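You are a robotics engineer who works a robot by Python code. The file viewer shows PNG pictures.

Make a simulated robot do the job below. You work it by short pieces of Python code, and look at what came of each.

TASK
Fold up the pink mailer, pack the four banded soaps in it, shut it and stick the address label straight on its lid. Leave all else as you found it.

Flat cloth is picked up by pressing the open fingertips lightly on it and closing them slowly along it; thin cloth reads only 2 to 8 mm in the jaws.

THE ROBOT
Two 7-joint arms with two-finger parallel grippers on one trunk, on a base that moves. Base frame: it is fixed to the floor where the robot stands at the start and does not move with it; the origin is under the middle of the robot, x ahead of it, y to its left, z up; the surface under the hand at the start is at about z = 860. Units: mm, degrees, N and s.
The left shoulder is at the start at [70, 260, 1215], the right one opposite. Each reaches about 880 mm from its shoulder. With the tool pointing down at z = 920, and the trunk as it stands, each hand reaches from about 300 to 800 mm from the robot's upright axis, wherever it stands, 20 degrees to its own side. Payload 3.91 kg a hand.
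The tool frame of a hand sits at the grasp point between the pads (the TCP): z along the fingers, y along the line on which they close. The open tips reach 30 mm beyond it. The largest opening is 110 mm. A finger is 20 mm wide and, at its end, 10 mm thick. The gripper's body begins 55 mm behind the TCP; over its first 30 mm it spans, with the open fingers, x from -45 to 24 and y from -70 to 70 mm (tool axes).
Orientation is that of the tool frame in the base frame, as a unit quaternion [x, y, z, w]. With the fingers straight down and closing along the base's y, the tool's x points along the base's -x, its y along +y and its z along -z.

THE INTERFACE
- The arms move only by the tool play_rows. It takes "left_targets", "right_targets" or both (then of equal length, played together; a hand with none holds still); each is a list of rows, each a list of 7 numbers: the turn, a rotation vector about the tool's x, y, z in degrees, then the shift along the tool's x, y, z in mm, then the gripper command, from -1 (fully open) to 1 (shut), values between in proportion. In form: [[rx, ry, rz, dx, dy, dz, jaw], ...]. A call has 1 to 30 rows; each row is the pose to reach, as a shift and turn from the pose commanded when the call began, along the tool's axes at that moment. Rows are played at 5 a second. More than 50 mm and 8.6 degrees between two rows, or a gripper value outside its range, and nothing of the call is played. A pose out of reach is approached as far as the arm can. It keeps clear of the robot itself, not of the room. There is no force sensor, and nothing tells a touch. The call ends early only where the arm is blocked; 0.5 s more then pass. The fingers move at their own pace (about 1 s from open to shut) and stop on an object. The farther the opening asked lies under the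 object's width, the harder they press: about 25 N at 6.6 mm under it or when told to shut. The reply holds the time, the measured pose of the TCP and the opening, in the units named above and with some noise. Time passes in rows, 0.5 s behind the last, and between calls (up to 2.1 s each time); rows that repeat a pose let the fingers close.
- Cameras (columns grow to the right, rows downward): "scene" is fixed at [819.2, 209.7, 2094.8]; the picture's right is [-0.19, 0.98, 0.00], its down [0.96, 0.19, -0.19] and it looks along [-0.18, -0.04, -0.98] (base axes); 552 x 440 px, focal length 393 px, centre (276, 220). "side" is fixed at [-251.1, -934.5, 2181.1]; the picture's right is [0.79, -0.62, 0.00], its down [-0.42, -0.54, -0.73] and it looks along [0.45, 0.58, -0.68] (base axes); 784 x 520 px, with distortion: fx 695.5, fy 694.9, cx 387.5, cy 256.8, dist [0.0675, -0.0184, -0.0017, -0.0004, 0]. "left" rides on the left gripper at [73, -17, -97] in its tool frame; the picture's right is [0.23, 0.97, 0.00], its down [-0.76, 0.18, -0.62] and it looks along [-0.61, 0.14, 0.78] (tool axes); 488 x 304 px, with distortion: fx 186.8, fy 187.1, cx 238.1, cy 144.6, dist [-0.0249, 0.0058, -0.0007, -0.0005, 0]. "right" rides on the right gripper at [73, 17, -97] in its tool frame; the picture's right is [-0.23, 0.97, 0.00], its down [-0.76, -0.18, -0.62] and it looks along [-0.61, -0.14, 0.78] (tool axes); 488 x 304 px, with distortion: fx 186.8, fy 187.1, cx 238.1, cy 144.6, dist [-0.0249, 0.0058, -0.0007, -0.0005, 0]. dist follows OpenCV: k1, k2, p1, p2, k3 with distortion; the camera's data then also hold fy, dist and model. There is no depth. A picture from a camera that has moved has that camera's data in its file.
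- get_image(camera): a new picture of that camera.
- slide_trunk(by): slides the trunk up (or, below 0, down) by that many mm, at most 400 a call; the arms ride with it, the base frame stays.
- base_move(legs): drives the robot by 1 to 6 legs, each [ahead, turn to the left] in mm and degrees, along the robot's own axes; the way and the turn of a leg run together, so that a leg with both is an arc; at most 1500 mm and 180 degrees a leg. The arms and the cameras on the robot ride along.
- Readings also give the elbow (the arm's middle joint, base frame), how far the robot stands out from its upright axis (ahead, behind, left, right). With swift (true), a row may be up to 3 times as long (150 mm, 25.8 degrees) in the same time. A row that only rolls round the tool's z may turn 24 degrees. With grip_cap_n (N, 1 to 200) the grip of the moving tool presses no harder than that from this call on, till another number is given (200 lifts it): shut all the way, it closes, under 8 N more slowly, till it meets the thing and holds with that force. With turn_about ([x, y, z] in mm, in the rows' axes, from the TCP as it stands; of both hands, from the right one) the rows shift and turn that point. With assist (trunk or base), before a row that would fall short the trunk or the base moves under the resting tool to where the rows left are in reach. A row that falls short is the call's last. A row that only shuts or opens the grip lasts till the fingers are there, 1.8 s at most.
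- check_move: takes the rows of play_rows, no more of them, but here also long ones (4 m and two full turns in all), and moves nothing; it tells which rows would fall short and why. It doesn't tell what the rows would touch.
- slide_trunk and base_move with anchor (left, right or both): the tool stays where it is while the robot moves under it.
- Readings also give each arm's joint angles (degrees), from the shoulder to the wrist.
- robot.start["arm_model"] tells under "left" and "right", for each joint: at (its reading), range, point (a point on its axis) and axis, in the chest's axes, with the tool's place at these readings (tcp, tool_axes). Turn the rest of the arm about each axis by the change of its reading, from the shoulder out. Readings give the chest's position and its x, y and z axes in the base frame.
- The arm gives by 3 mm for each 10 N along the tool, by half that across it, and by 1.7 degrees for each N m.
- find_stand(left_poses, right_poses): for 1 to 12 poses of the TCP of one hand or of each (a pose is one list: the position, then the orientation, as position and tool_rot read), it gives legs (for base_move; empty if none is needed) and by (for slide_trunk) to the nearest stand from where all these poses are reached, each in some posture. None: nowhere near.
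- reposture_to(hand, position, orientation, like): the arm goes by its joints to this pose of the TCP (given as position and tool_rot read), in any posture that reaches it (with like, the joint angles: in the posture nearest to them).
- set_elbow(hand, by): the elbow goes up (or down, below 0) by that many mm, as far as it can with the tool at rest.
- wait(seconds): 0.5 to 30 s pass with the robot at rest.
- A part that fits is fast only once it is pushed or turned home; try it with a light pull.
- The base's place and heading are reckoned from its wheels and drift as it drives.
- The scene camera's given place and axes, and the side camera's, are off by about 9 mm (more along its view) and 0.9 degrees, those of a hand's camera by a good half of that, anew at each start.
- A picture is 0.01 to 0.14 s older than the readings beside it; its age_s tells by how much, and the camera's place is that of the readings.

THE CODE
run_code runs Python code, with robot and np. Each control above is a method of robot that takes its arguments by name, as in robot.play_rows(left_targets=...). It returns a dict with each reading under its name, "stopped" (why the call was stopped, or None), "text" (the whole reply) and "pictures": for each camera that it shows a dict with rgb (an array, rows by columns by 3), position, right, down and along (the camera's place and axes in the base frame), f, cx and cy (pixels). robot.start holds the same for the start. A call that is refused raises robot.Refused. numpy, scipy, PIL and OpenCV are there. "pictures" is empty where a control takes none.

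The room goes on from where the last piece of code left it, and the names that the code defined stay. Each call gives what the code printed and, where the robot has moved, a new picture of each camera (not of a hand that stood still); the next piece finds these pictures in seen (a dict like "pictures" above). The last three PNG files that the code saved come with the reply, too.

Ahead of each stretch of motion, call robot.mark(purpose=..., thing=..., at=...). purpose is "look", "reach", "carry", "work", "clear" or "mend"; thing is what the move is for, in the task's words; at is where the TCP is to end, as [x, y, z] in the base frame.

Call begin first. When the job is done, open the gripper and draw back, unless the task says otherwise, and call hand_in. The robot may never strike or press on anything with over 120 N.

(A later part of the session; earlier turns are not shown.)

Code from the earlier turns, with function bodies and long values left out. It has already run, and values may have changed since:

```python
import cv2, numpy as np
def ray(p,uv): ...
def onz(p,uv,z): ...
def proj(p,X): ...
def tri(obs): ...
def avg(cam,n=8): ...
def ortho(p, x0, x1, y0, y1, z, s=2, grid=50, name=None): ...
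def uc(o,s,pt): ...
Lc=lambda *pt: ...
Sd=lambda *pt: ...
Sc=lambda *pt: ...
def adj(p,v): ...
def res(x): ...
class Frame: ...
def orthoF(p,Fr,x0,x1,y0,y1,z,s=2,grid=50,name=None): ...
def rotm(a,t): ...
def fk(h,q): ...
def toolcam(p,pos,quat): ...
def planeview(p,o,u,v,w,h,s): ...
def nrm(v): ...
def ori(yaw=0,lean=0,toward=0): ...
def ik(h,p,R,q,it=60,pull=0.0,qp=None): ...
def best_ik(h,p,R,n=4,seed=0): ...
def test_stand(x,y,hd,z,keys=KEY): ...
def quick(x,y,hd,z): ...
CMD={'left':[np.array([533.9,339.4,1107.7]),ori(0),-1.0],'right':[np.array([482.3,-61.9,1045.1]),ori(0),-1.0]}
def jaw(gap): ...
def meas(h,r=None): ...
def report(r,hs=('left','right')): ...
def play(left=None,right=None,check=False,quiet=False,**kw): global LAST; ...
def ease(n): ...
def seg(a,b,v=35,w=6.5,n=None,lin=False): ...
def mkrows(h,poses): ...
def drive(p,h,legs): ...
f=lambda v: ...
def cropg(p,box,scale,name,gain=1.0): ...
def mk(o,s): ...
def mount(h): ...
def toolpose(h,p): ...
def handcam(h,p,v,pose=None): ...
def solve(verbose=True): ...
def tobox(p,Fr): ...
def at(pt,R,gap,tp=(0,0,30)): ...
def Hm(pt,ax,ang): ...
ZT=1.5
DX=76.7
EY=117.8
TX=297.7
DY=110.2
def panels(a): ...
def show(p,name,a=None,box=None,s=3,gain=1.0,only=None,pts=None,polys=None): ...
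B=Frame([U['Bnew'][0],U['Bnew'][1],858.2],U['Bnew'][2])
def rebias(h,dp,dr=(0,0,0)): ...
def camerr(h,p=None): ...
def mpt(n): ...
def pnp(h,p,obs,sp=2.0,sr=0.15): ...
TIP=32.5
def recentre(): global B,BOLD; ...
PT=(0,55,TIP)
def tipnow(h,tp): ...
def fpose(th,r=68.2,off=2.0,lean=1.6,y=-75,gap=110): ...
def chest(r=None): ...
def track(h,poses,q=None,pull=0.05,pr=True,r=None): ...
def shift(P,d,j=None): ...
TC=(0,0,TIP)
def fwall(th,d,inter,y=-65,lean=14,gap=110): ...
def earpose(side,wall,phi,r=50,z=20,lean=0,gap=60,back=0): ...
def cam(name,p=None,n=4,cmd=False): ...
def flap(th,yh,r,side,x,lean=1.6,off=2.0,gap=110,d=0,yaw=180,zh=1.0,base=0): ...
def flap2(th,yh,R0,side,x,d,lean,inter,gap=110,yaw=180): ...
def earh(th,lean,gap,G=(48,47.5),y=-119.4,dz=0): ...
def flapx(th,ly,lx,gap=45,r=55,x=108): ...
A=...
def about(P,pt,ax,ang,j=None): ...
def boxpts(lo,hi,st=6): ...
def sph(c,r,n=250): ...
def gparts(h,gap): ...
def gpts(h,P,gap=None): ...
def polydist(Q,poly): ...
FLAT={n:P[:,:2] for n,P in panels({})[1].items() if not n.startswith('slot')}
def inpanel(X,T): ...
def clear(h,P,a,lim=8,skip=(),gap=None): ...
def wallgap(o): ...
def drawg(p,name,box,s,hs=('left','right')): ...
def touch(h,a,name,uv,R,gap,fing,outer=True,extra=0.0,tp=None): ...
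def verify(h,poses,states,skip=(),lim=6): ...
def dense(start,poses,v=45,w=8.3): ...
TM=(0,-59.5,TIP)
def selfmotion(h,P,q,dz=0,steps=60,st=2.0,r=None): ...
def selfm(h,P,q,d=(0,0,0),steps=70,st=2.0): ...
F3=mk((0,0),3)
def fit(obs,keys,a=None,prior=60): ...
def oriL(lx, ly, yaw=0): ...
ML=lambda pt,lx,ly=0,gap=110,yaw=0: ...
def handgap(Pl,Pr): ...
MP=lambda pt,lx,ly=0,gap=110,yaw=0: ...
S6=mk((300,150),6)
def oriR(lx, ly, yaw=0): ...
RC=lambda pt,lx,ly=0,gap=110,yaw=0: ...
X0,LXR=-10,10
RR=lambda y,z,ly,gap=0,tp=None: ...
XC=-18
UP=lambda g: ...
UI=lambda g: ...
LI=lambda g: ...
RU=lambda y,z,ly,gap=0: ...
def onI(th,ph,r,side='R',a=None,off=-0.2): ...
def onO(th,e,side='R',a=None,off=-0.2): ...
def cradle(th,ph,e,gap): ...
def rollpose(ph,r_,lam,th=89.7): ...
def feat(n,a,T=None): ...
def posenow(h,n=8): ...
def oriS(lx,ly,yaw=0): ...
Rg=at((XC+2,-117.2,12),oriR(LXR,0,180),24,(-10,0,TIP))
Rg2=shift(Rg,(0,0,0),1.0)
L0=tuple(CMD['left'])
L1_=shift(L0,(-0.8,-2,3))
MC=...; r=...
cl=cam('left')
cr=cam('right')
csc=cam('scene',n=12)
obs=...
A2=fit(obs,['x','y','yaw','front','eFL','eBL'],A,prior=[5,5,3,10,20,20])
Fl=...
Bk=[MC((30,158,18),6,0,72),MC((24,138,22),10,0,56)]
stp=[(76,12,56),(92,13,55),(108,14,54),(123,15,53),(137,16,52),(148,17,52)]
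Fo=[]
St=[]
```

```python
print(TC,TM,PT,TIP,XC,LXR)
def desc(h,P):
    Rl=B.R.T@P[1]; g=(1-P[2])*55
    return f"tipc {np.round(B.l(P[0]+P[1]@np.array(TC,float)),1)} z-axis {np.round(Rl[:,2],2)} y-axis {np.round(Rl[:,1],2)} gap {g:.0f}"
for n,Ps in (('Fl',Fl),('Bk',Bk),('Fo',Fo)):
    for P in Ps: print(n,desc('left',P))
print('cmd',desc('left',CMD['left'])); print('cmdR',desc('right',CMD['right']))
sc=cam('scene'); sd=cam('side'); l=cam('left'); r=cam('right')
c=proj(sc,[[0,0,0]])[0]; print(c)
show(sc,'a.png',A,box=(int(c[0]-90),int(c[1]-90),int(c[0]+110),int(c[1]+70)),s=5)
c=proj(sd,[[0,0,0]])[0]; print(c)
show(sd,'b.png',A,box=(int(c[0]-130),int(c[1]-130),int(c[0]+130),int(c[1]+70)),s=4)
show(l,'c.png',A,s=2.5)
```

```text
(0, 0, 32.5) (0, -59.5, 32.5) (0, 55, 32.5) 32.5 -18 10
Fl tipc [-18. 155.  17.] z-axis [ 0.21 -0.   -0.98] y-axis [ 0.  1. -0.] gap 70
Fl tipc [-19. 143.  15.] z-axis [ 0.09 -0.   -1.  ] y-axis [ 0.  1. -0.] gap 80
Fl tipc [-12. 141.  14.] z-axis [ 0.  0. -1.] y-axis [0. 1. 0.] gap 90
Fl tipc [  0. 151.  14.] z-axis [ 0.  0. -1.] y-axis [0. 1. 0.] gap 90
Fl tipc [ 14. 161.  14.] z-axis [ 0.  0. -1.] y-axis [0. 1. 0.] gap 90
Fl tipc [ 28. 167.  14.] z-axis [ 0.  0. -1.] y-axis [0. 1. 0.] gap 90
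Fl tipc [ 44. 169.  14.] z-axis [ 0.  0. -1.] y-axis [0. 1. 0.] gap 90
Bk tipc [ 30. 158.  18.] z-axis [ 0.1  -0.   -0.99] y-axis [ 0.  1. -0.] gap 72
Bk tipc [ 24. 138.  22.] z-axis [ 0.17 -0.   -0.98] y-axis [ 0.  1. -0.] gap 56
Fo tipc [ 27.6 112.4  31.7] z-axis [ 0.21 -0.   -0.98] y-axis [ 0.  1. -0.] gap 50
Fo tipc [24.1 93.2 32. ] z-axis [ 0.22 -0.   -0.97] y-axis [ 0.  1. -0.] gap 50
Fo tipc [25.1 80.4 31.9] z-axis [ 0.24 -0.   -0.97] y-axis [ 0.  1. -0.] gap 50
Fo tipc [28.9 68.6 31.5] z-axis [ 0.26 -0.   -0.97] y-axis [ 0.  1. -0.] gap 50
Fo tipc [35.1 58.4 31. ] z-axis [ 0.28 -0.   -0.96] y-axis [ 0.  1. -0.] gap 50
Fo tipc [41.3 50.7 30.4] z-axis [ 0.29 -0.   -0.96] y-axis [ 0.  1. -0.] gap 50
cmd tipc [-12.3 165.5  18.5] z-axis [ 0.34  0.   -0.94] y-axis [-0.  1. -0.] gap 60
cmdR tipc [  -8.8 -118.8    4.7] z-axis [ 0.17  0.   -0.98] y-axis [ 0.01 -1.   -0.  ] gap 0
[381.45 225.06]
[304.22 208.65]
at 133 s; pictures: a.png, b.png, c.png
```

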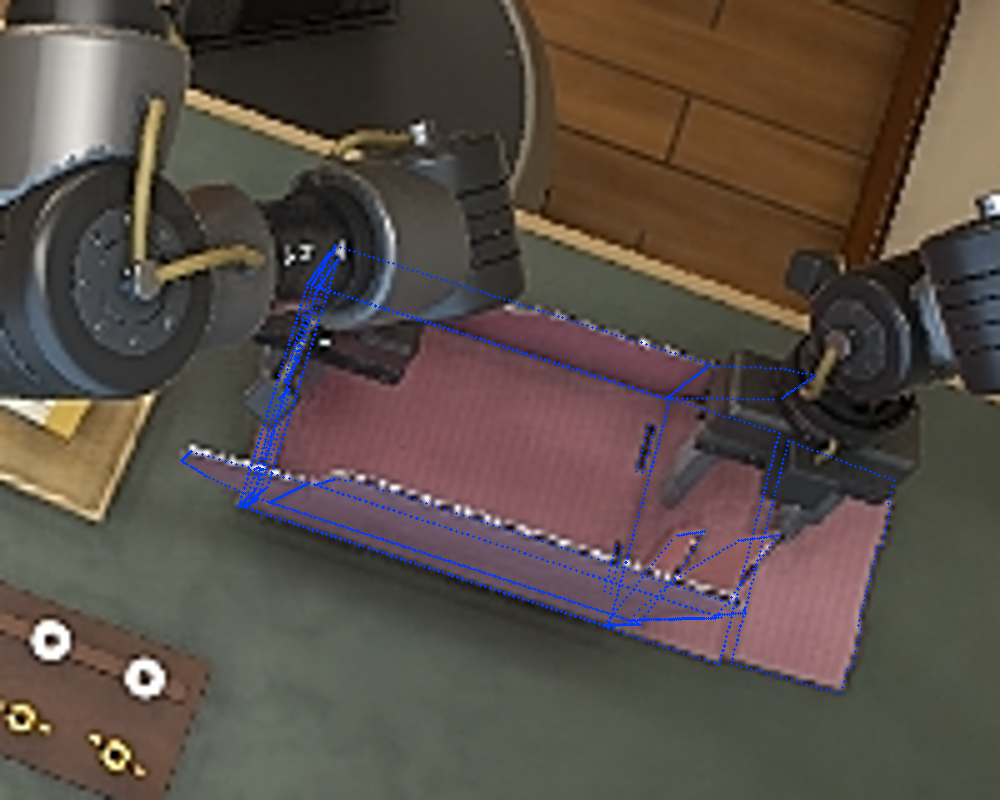

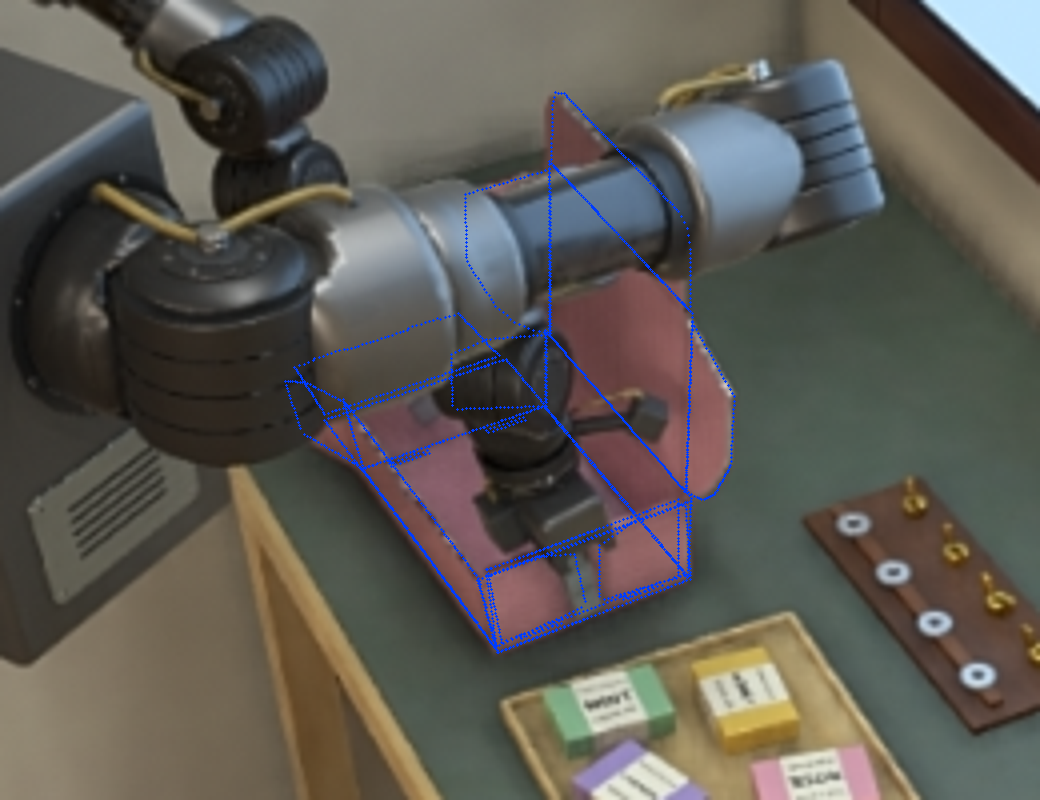

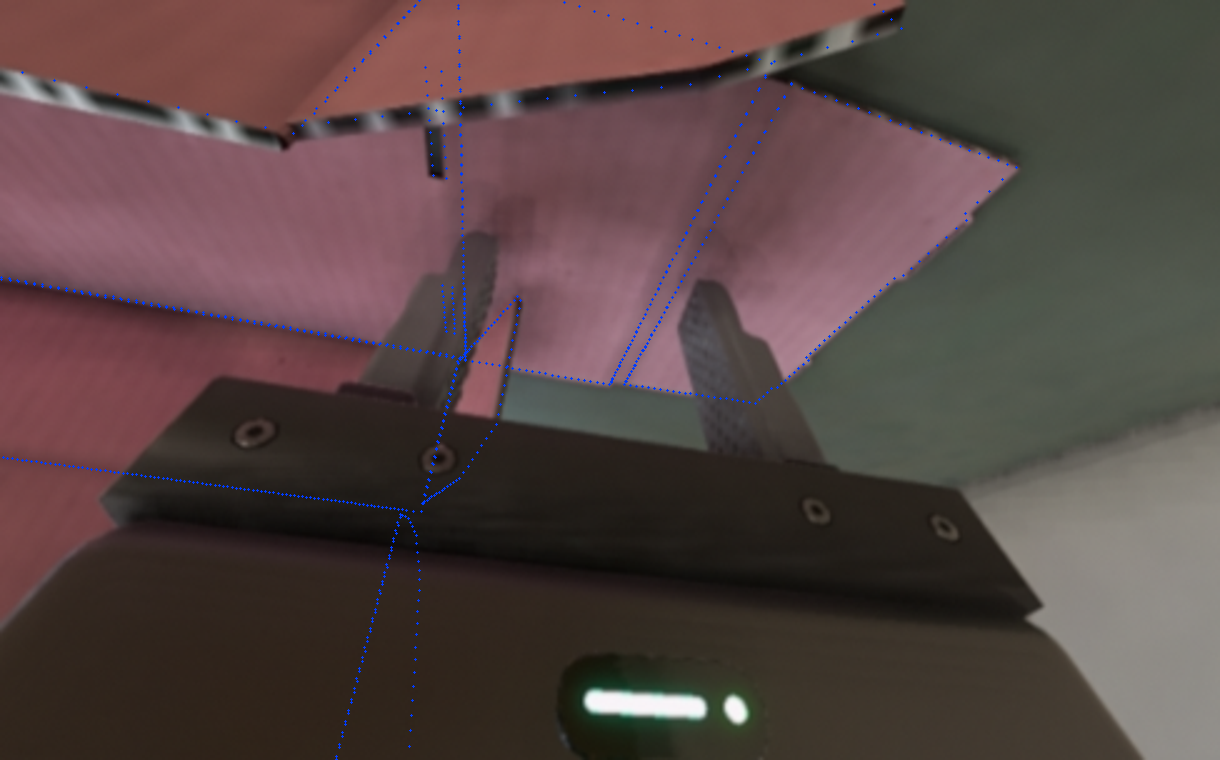

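```python
robot.mark(purpose='mend',thing='left dust flap of the pink mailer (push it back flat)',at=list(map(float,Fl[-1][0])))
Ps=dense(CMD['left'],Fl,v=20,w=6); print(len(Ps))
r=play(left=Ps)
sc=cam('scene'); sd=cam('side'); l=cam('left'); rr=cam('right')
a={**A,'dL':0}
show(sc,'a.png',a,box=(290,135,490,295),s=5)
show(l,'c.png',a,s=2.5)
show(rr,'b.png',a,s=2.5)
```

```text
9
t 135.3 stopped None chest z 1332.4
left box [ 43.13 170.82  46.5 ] err [-0.87  1.82  0.  ] rot [-0.01  0.11  0.11] gap 90.1 
    q [83.0, -7.5, -121.3, 51.1, -61.7, 13.0, 126.0] elbow [-160.  233.  411.]
right box [ -14.08 -117.39   45.7 ] err [0.39 1.42 8.96] rot [ 0.01 -0.46 -0.09] gap 9.1 
    q [84.5, 20.3, -123.7, 119.2, -66.6, -29.7, 35.0] elbow [  93. -260.  422.]
at 135 s; pictures: scene, left, side, a.png, c.png, b.png
```

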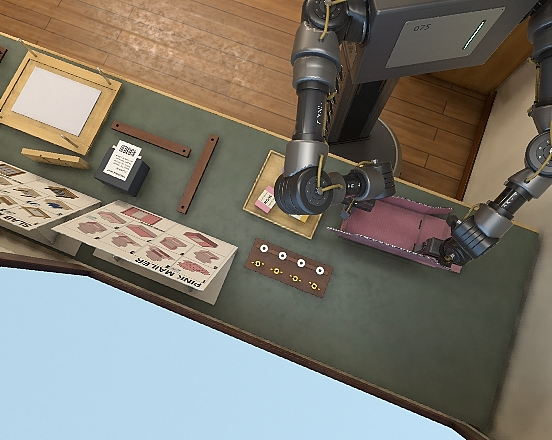

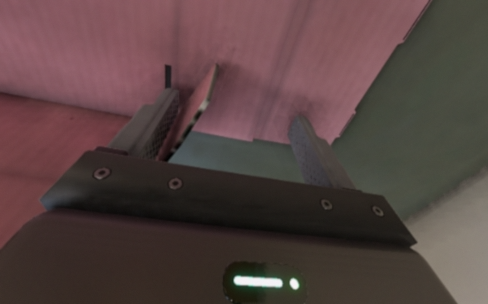

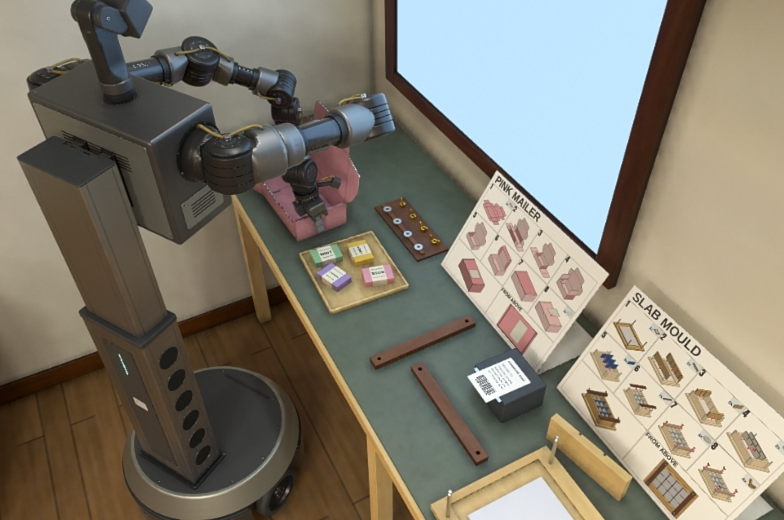

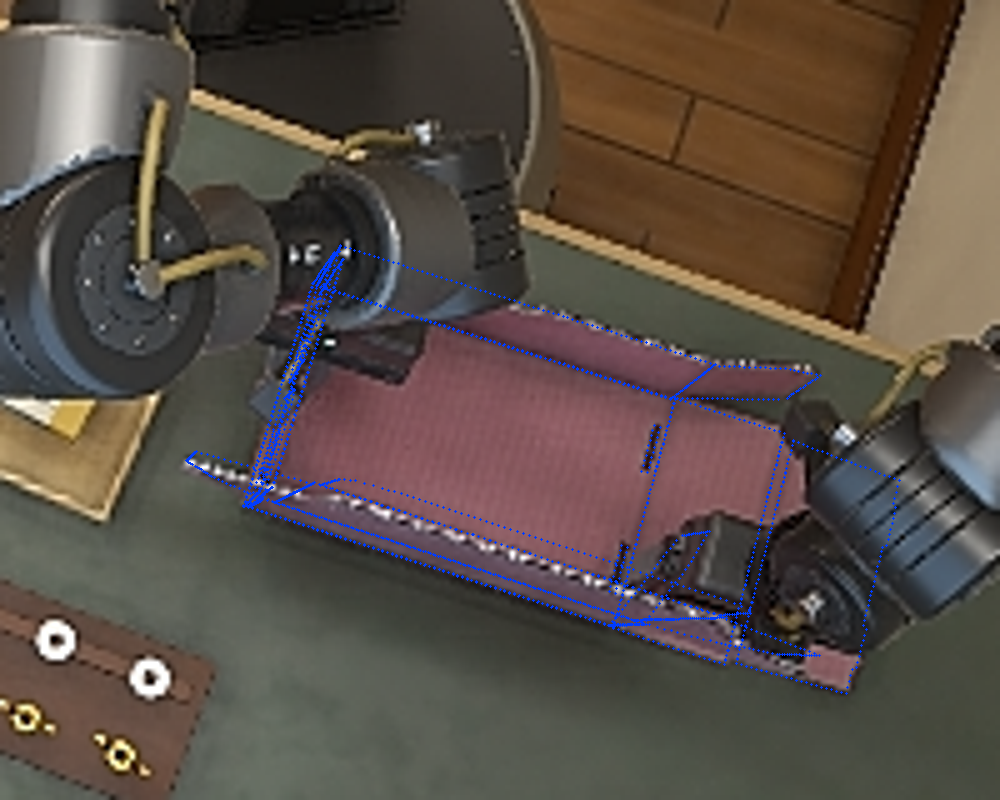

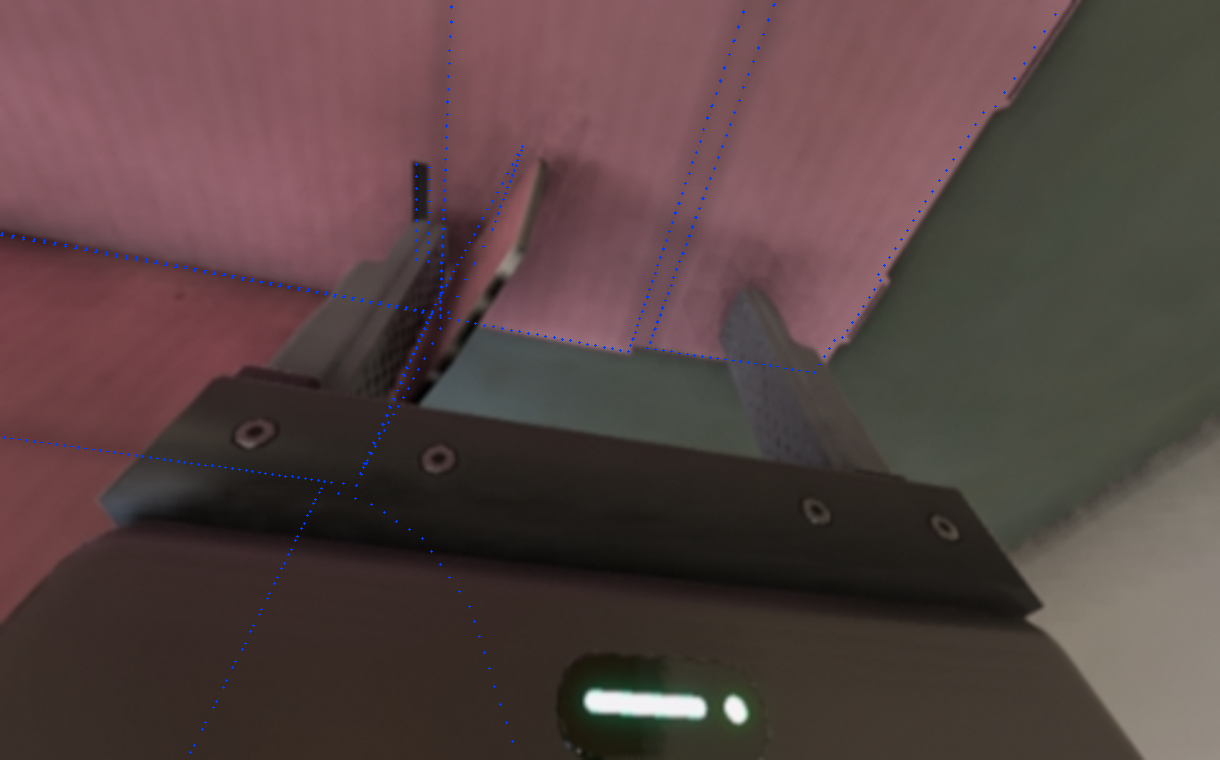

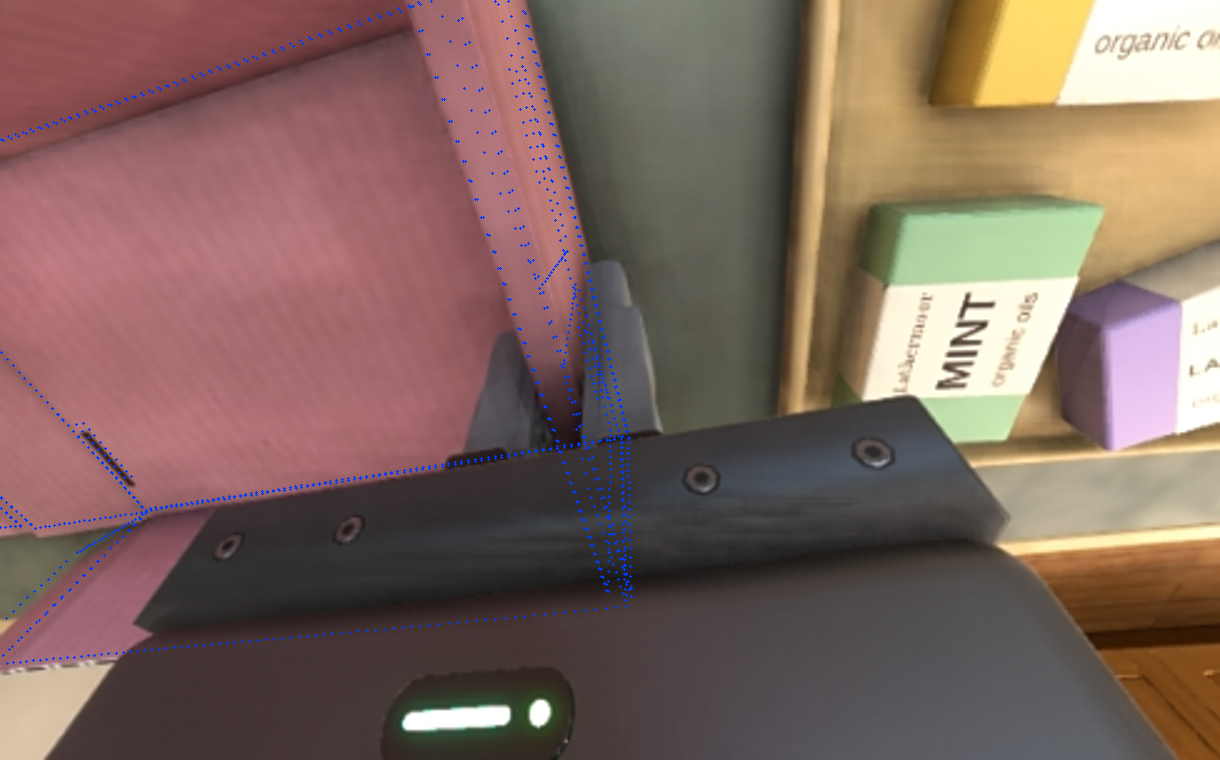

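```python
sc=cam('scene',n=10)
show(sc,'a.png',None,box=(390,220,480,290),s=12,gain=1.5)
show(sc,'b.png',{**A,'dL':-30,'back':86.3},box=(390,220,480,290),s=12,gain=1.5,only=['dL','lid','tuck'])
sd=cam('side',n=8)
show(sd,'c.png',{**A,'dL':-30,'back':86.3},box=(260,80,380,200),s=7,gain=1.3,only=['dL','lid','tuck'])
```

```text
at 135 s; pictures: a.png, b.png, c.png
```

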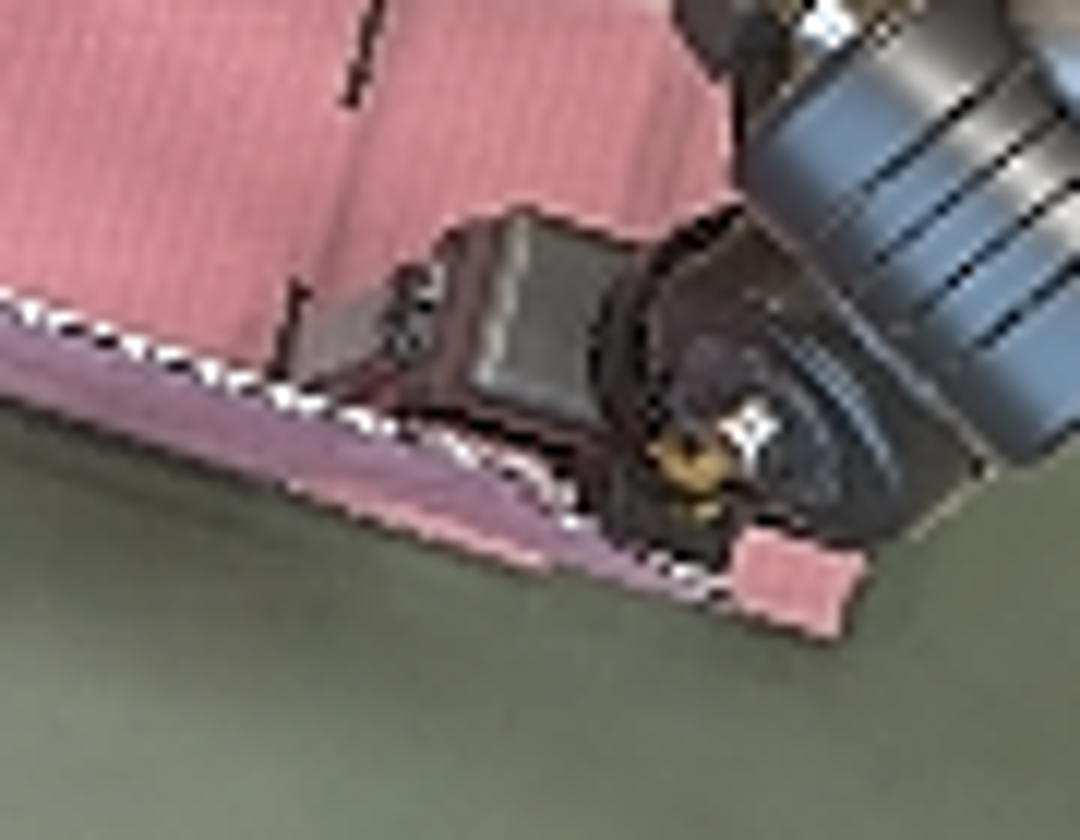

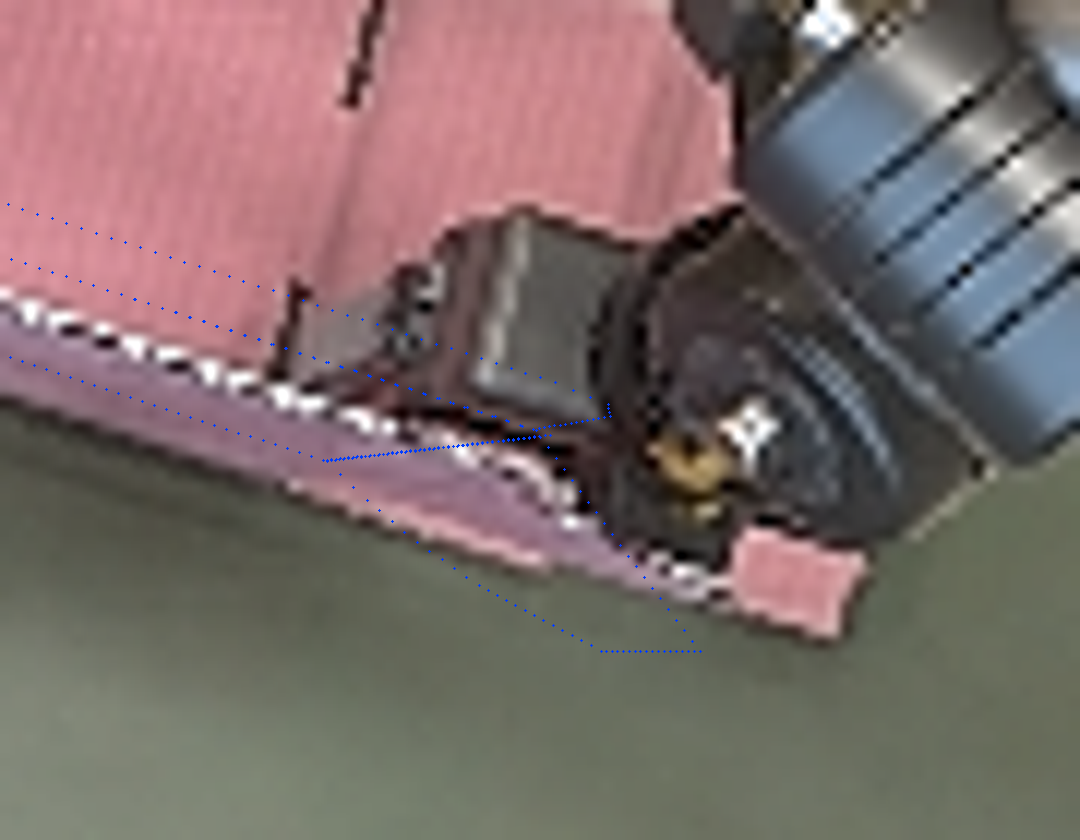

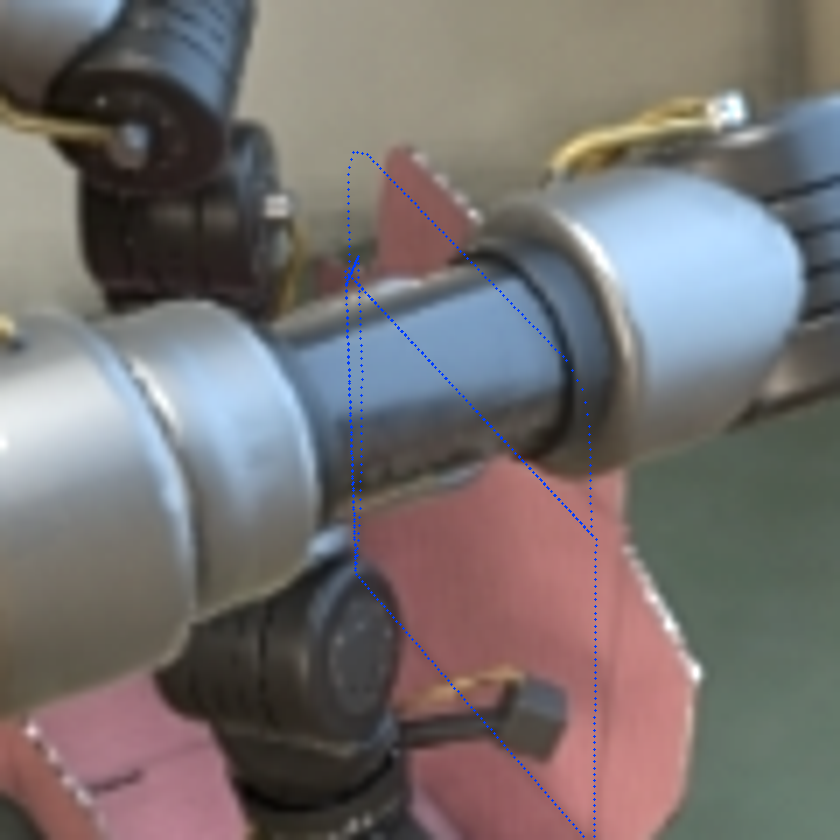

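```python
robot.mark(purpose='work',thing='back left ear of the pink mailer (fold it in)',at=list(map(float,Fo[-1][0])))
Ps=dense(CMD['left'],Bk+Fo,v=22,w=6); print(len(Ps))
r=play(left=Ps)
sc=cam('scene'); sd=cam('side'); l=cam('left'); rr=cam('right')
a={**A,'dL':30,'eBL':148}
show(sc,'a.png',a,box=(320,170,480,290),s=7,gain=1.3)
show(l,'c.png',a,s=2.5)
show(rr,'b.png',a,s=2.5)
```

```text
10
t 137.9 stopped None chest z 1333.2
left box [32.17 51.98 61.1 ] err [ 0.34  1.3  -0.37] rot [0.05 0.4  0.38] gap 50.3 
    q [82.4, -7.6, -113.5, 77.1, -57.5, -16.5, 146.7] elbow [-160.  232.  412.]
right box [ -14.25 -117.61   45.6 ] err [0.21 1.19 8.86] rot [-0.11 -0.47 -0.1 ] gap 9.1 
    q [84.4, 20.2, -123.8, 119.0, -66.6, -29.8, 34.9] elbow [  94. -256.  423.]
at 138 s; pictures: scene, left, side, a.png, c.png, b.png
```

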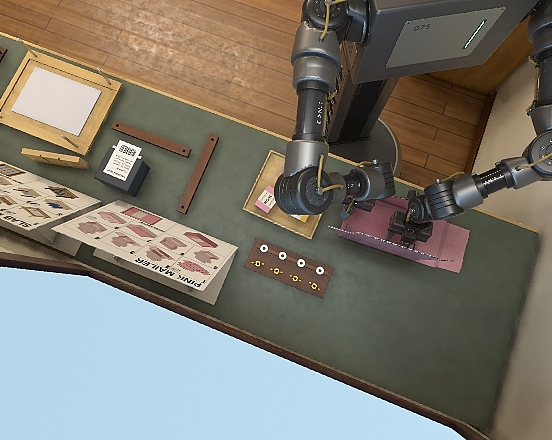

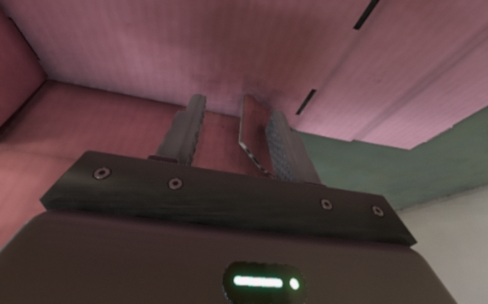

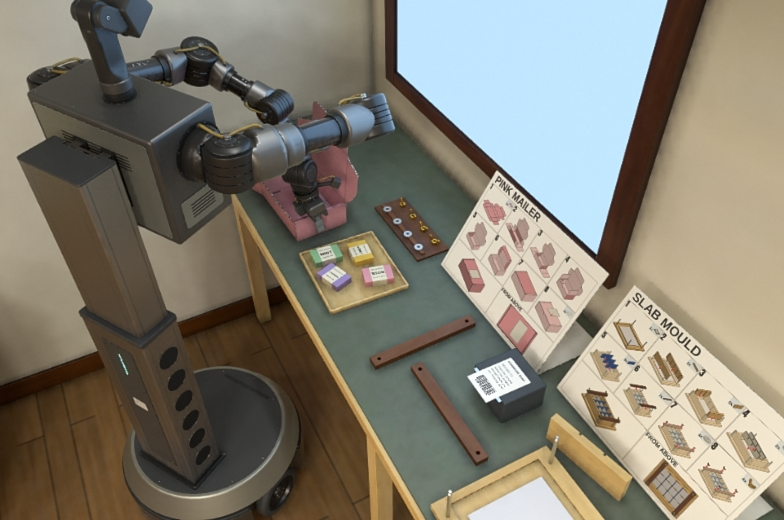

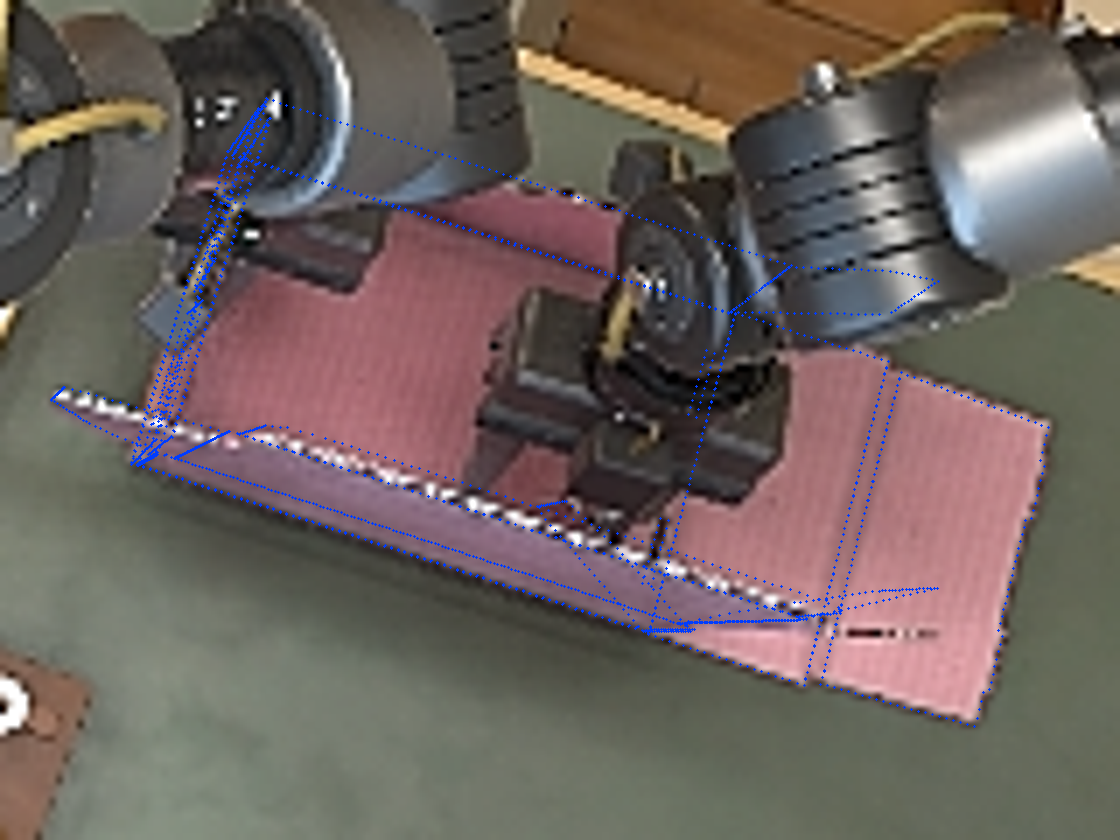

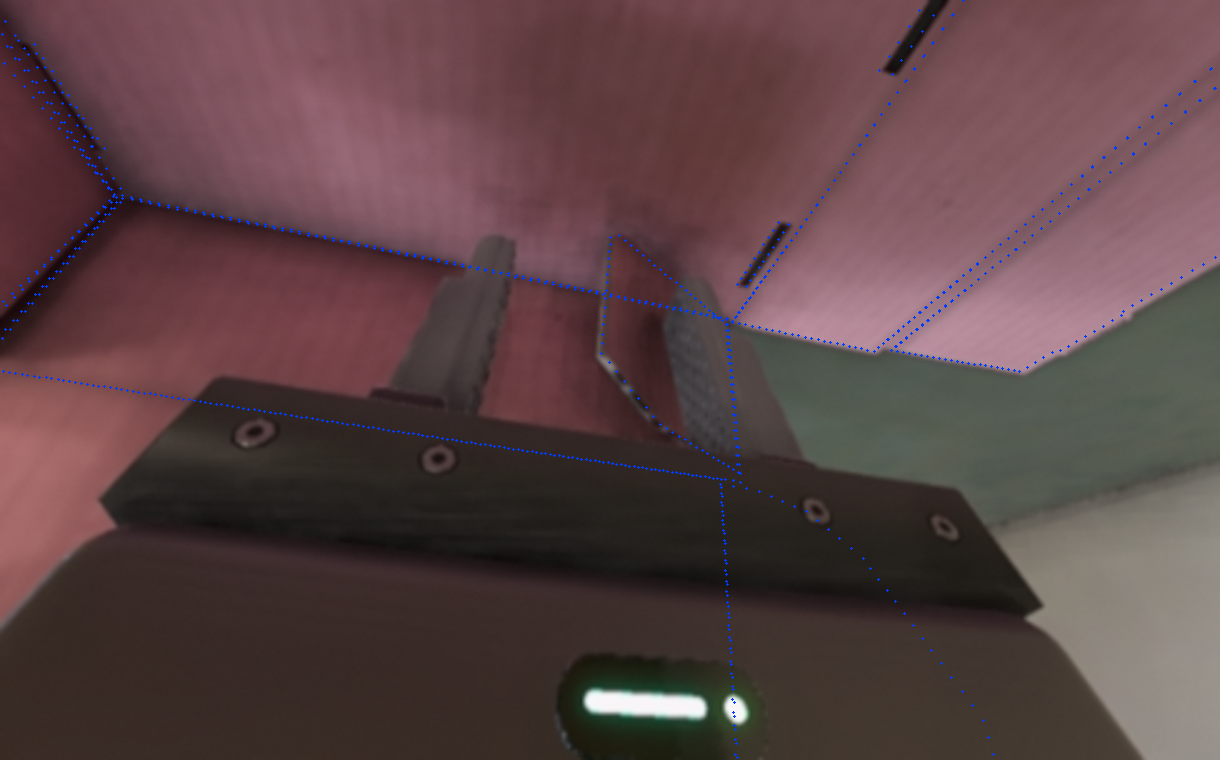

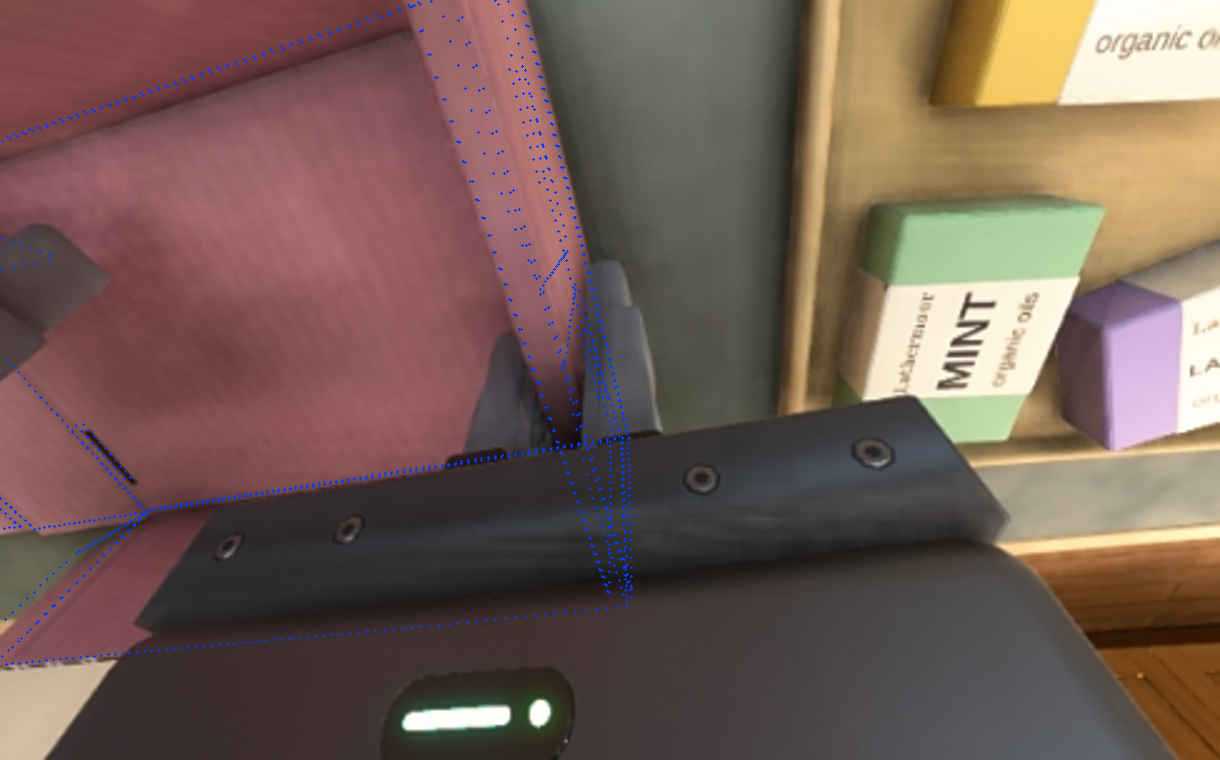

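```python
l=cam('left',n=16)
show(l,'a.png',None,box=(0,0,110,150),s=7,gain=2.2)
show(l,'b.png',A,box=(0,0,110,150),s=7,gain=2.2,only=['slotBR','slotFR'])
sc=cam('scene',n=10)
S7=mk((320,170),7)
a=fit([(sc,{('dL',268.5,171.5):S7(940,633),('dR',268.5,-171.5):S7(62,393),('lid',TX,DY):S7(825,625)})],['dL','back'],{**A,'dL':15})
```

```text
{'dL': 15.0, 'back': 84.4} res [ 0.3  0.   0.2 -0.5 -2.8 -0.3]
at 138 s; pictures: a.png, b.png
```

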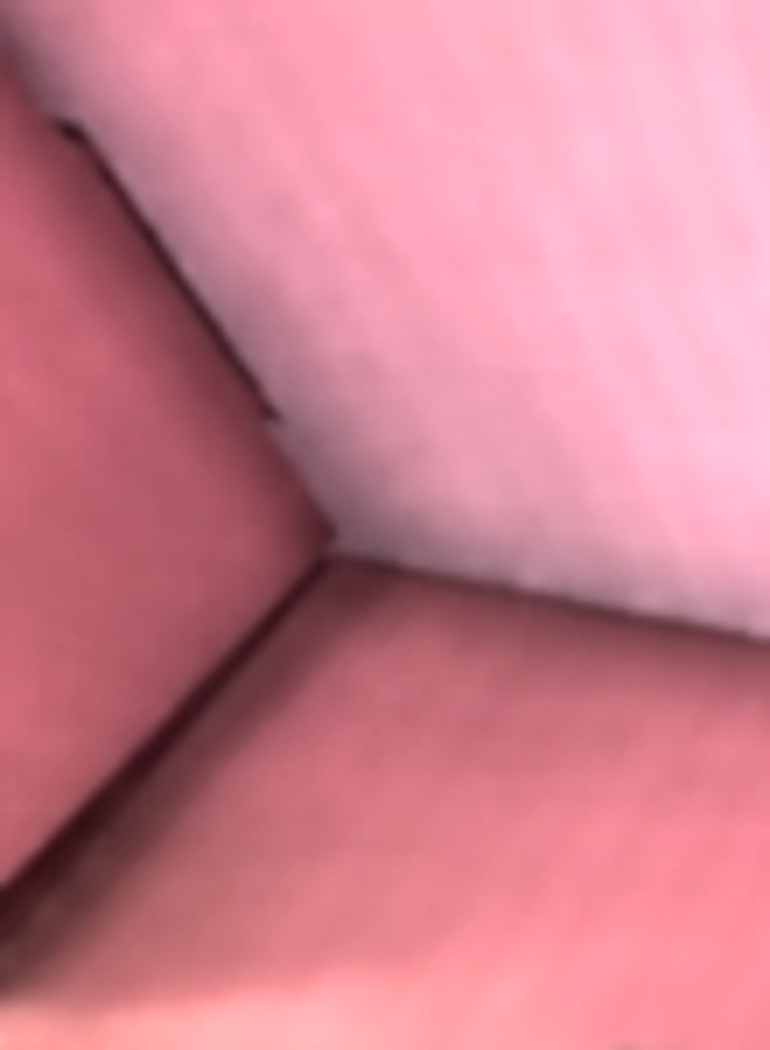

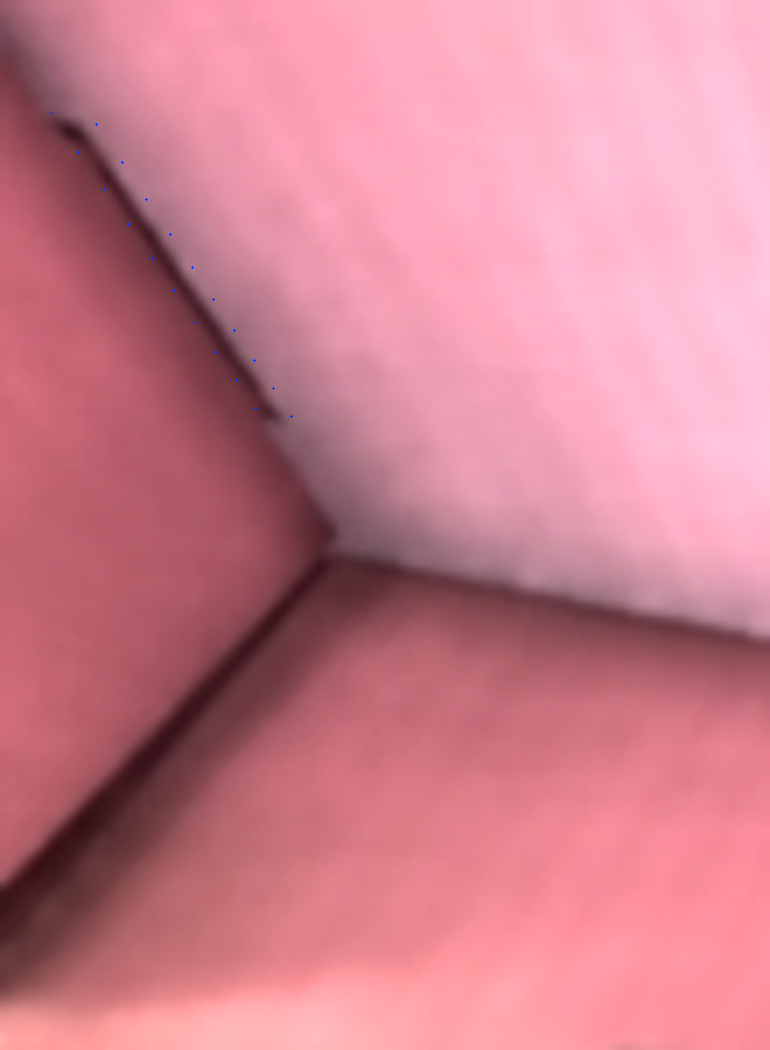

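```python
A.update(dL=15,back=84.4)
def touch2(h,a,name,uv,R,gap=0,outer=True,extra=0.0):
    T=panels(a)[0][name]; sg=-1 if outer else 1
    X=T[:3,:3]@np.array([uv[0],uv[1],sg*25.0])+T[:3,3]; P=at(X,R,gap,TC)
    G=gpts(h,P); Q=inpanel(np.r_[G['f+'],G['f-']],T); m=polydist(Q[:,:2],FLAT[name])<1.0
    face=-1.0 if outer else ZT
    d=(sg*(Q[m,2]-face)).min()
    return shift(P,-sg*(d-extra)*T[:3,2])
Ret=[Fo[4],Fo[3],Fo[2],Fo[1],MC((18,106,33),11,0,50),MC((-8,120,46),8,0,44),MC((-42,140,74),5,0,28),MC((-80,158,86),3,0,10),MC((-112,164,78),2,0,0),MC((-126,163,52),2,0,0)]
FE=[]
for e,fw in [(-18,84.5),(0,87),(20,89),(40,89),(60,89),(80,88),(100,87),(118,86),(134,85),(148,84.5)]:
    a={**A,'eFL':e,'front':fw,'eBL':88}
    P=touch2('left',a,'eFL',(-(76.7+28),EY+50),oriL(2,0,0)); FE.append(P)
    print(e,desc('left',P),clear('left',P,a,lim=10))
for P in dense(Fo[1],Ret[4:]+[FE[0]],v=15):
    print(desc('left',P)[:32],clear('left',P,{**A,'eBL':88},lim=10))
o=track('left',dense(CMD['left'],Ret+FE)); print(wallgap(o)); print(handgap(FE[-1],CMD['right']))
```

```text
-18 tipc [-111.4  159.9   25.8] z-axis [ 0.03 -0.   -1.  ] y-axis [ 0.  1. -0.] gap 0 ['f+/eFL:0', 'f-/eFL:4']
0 tipc [-90.8 167.8  28.3] z-axis [ 0.03 -0.   -1.  ] y-axis [ 0.  1. -0.] gap 0 ['f+/eFL:0', 'f-/eFL:0']
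20 tipc [-74.9 170.2  29. ] z-axis [ 0.03 -0.   -1.  ] y-axis [ 0.  1. -0.] gap 0 ['f+/eFL:4', 'f-/eFL:0']
40 tipc [-59.1 167.9  29.3] z-axis [ 0.03 -0.   -1.  ] y-axis [ 0.  1. -0.] gap 0 ['f+/eFL:9', 'f-/eFL:0']
60 tipc [-43.3 159.2  29.6] z-axis [ 0.03 -0.   -1.  ] y-axis [ 0.  1. -0.] gap 0 ['f-/eFL:0']
80 tipc [-31.5 143.7  30.6] z-axis [ 0.03 -0.   -1.  ] y-axis [ 0.  1. -0.] gap 0 ['f-/eFL:0']
100 tipc [-26.  126.3  31.7] z-axis [ 0.03 -0.   -1.  ] y-axis [ 0.  1. -0.] gap 0 ['f-/eFL:0']
118 tipc [-25.9 110.8  32.6] z-axis [ 0.03 -0.   -1.  ] y-axis [ 0.  1. -0.] gap 0 ['f-/eFL:0']
134 tipc [-30.8  96.   33.1] z-axis [ 0.03 -0.   -1.  ] y-axis [ 0.  1. -0.] gap 0 ['f+/eFL:9', 'f-/eFL:0']
148 tipc [-39.1  84.1  32.7] z-axis [ 0.03 -0.   -1.  ] y-axis [ 0.  1. -0.] gap 0 ['f+/eFL:6', 'f-/eFL:0']
tipc [ 18. 106.  33.] z-axis [ 0 ['f+/eBL:9']
tipc [  9.3 110.7  37.3] z-axis  []
tipc [  0.7 115.3  41.7] z-axis  []
tipc [ -8. 120.  46.] z-axis [ 0 []
tipc [-16.5 125.   53. ] z-axis  []
tipc [-25. 130.  60.] z-axis [ 0 []
tipc [-33.5 135.   67. ] z-axis  []
tipc [-42. 140.  74.] z-axis [ 0 []
tipc [-54.7 146.   78. ] z-axis  []
tipc [-67.3 152.   82. ] z-axis  []
tipc [-80. 158.  86.] z-axis [ 0 []
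tipc [-90.7 160.   83.3] z-axis  []
tipc [-101.3  162.    80.7] z-ax []
tipc [-112.  164.   78.] z-axis  []
tipc [-119.   163.5   65. ] z-ax ['f+/eFL:10', 'f-/eFL:10']
tipc [-126.  163.   52.] z-axis  []
tipc [-121.1  162.    43.3] z-ax ['f+/eFL:10']
tipc [-116.3  160.9   34.5] z-ax ['f+/eFL:6', 'f-/eFL:8']
tipc [-111.4  159.9   25.8] z-ax ['f+/eFL:0', 'f-/eFL:4']
left maxerr 0.0 min margin [83. 17. 36. 35. 10. 97. 18.] end q [  81.   -1. -107.   84.  -71.   -9.  148.] elbow [-176.  266.  405.] max elbow y 364
[64, 255, 268]
(89, 'body', 'body')
at 138 s; pictures: none, as the robot has not moved
```

```python
robot.mark(purpose='work',thing='back left ear of the pink mailer (let the crease set, ease off)',at=list(map(float,Ret[4][0])))
r=play(left=[tuple(CMD['left'])]*5+dense(CMD['left'],Ret[:5],v=22),quiet=True)
robot.mark(purpose='work',thing='front left ear of the pink mailer (fold it in)',at=list(map(float,FE[-1][0])))
Ps=dense(CMD['left'],Ret[5:]+FE,v=42,w=7); print(len(Ps))
r=play(left=Ps)
sc=cam('scene'); sd=cam('side'); l=cam('left'); rr=cam('right')
a={**A,'eBL':88,'eFL':148}
show(sc,'a.png',a,box=(320,170,480,290),s=7,gain=1.3)
show(l,'c.png',a,s=2.5)
show(rr,'b.png',a,s=2.5)
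```

```text
17
t 144.0 stopped None chest z 1336.1
left box [-40.36  84.31  66.4 ] err [-0.11  0.19  1.17] rot [ 0.25 -0.05  0.11] gap 0.0 
    q [83.5, -2.6, -112.1, 84.8, -66.9, -6.4, 149.9] elbow [-169.  262.  423.]
right box [ -14.27 -117.51   45.1 ] err [0.2  1.29 8.36] rot [ 0.01 -0.46 -0.09] gap 9.1 
    q [84.0, 20.2, -123.8, 118.6, -66.3, -30.0, 34.6] elbow [  92. -260.  422.]
at 144 s; pictures: scene, left, side, a.png, c.png, b.png
```

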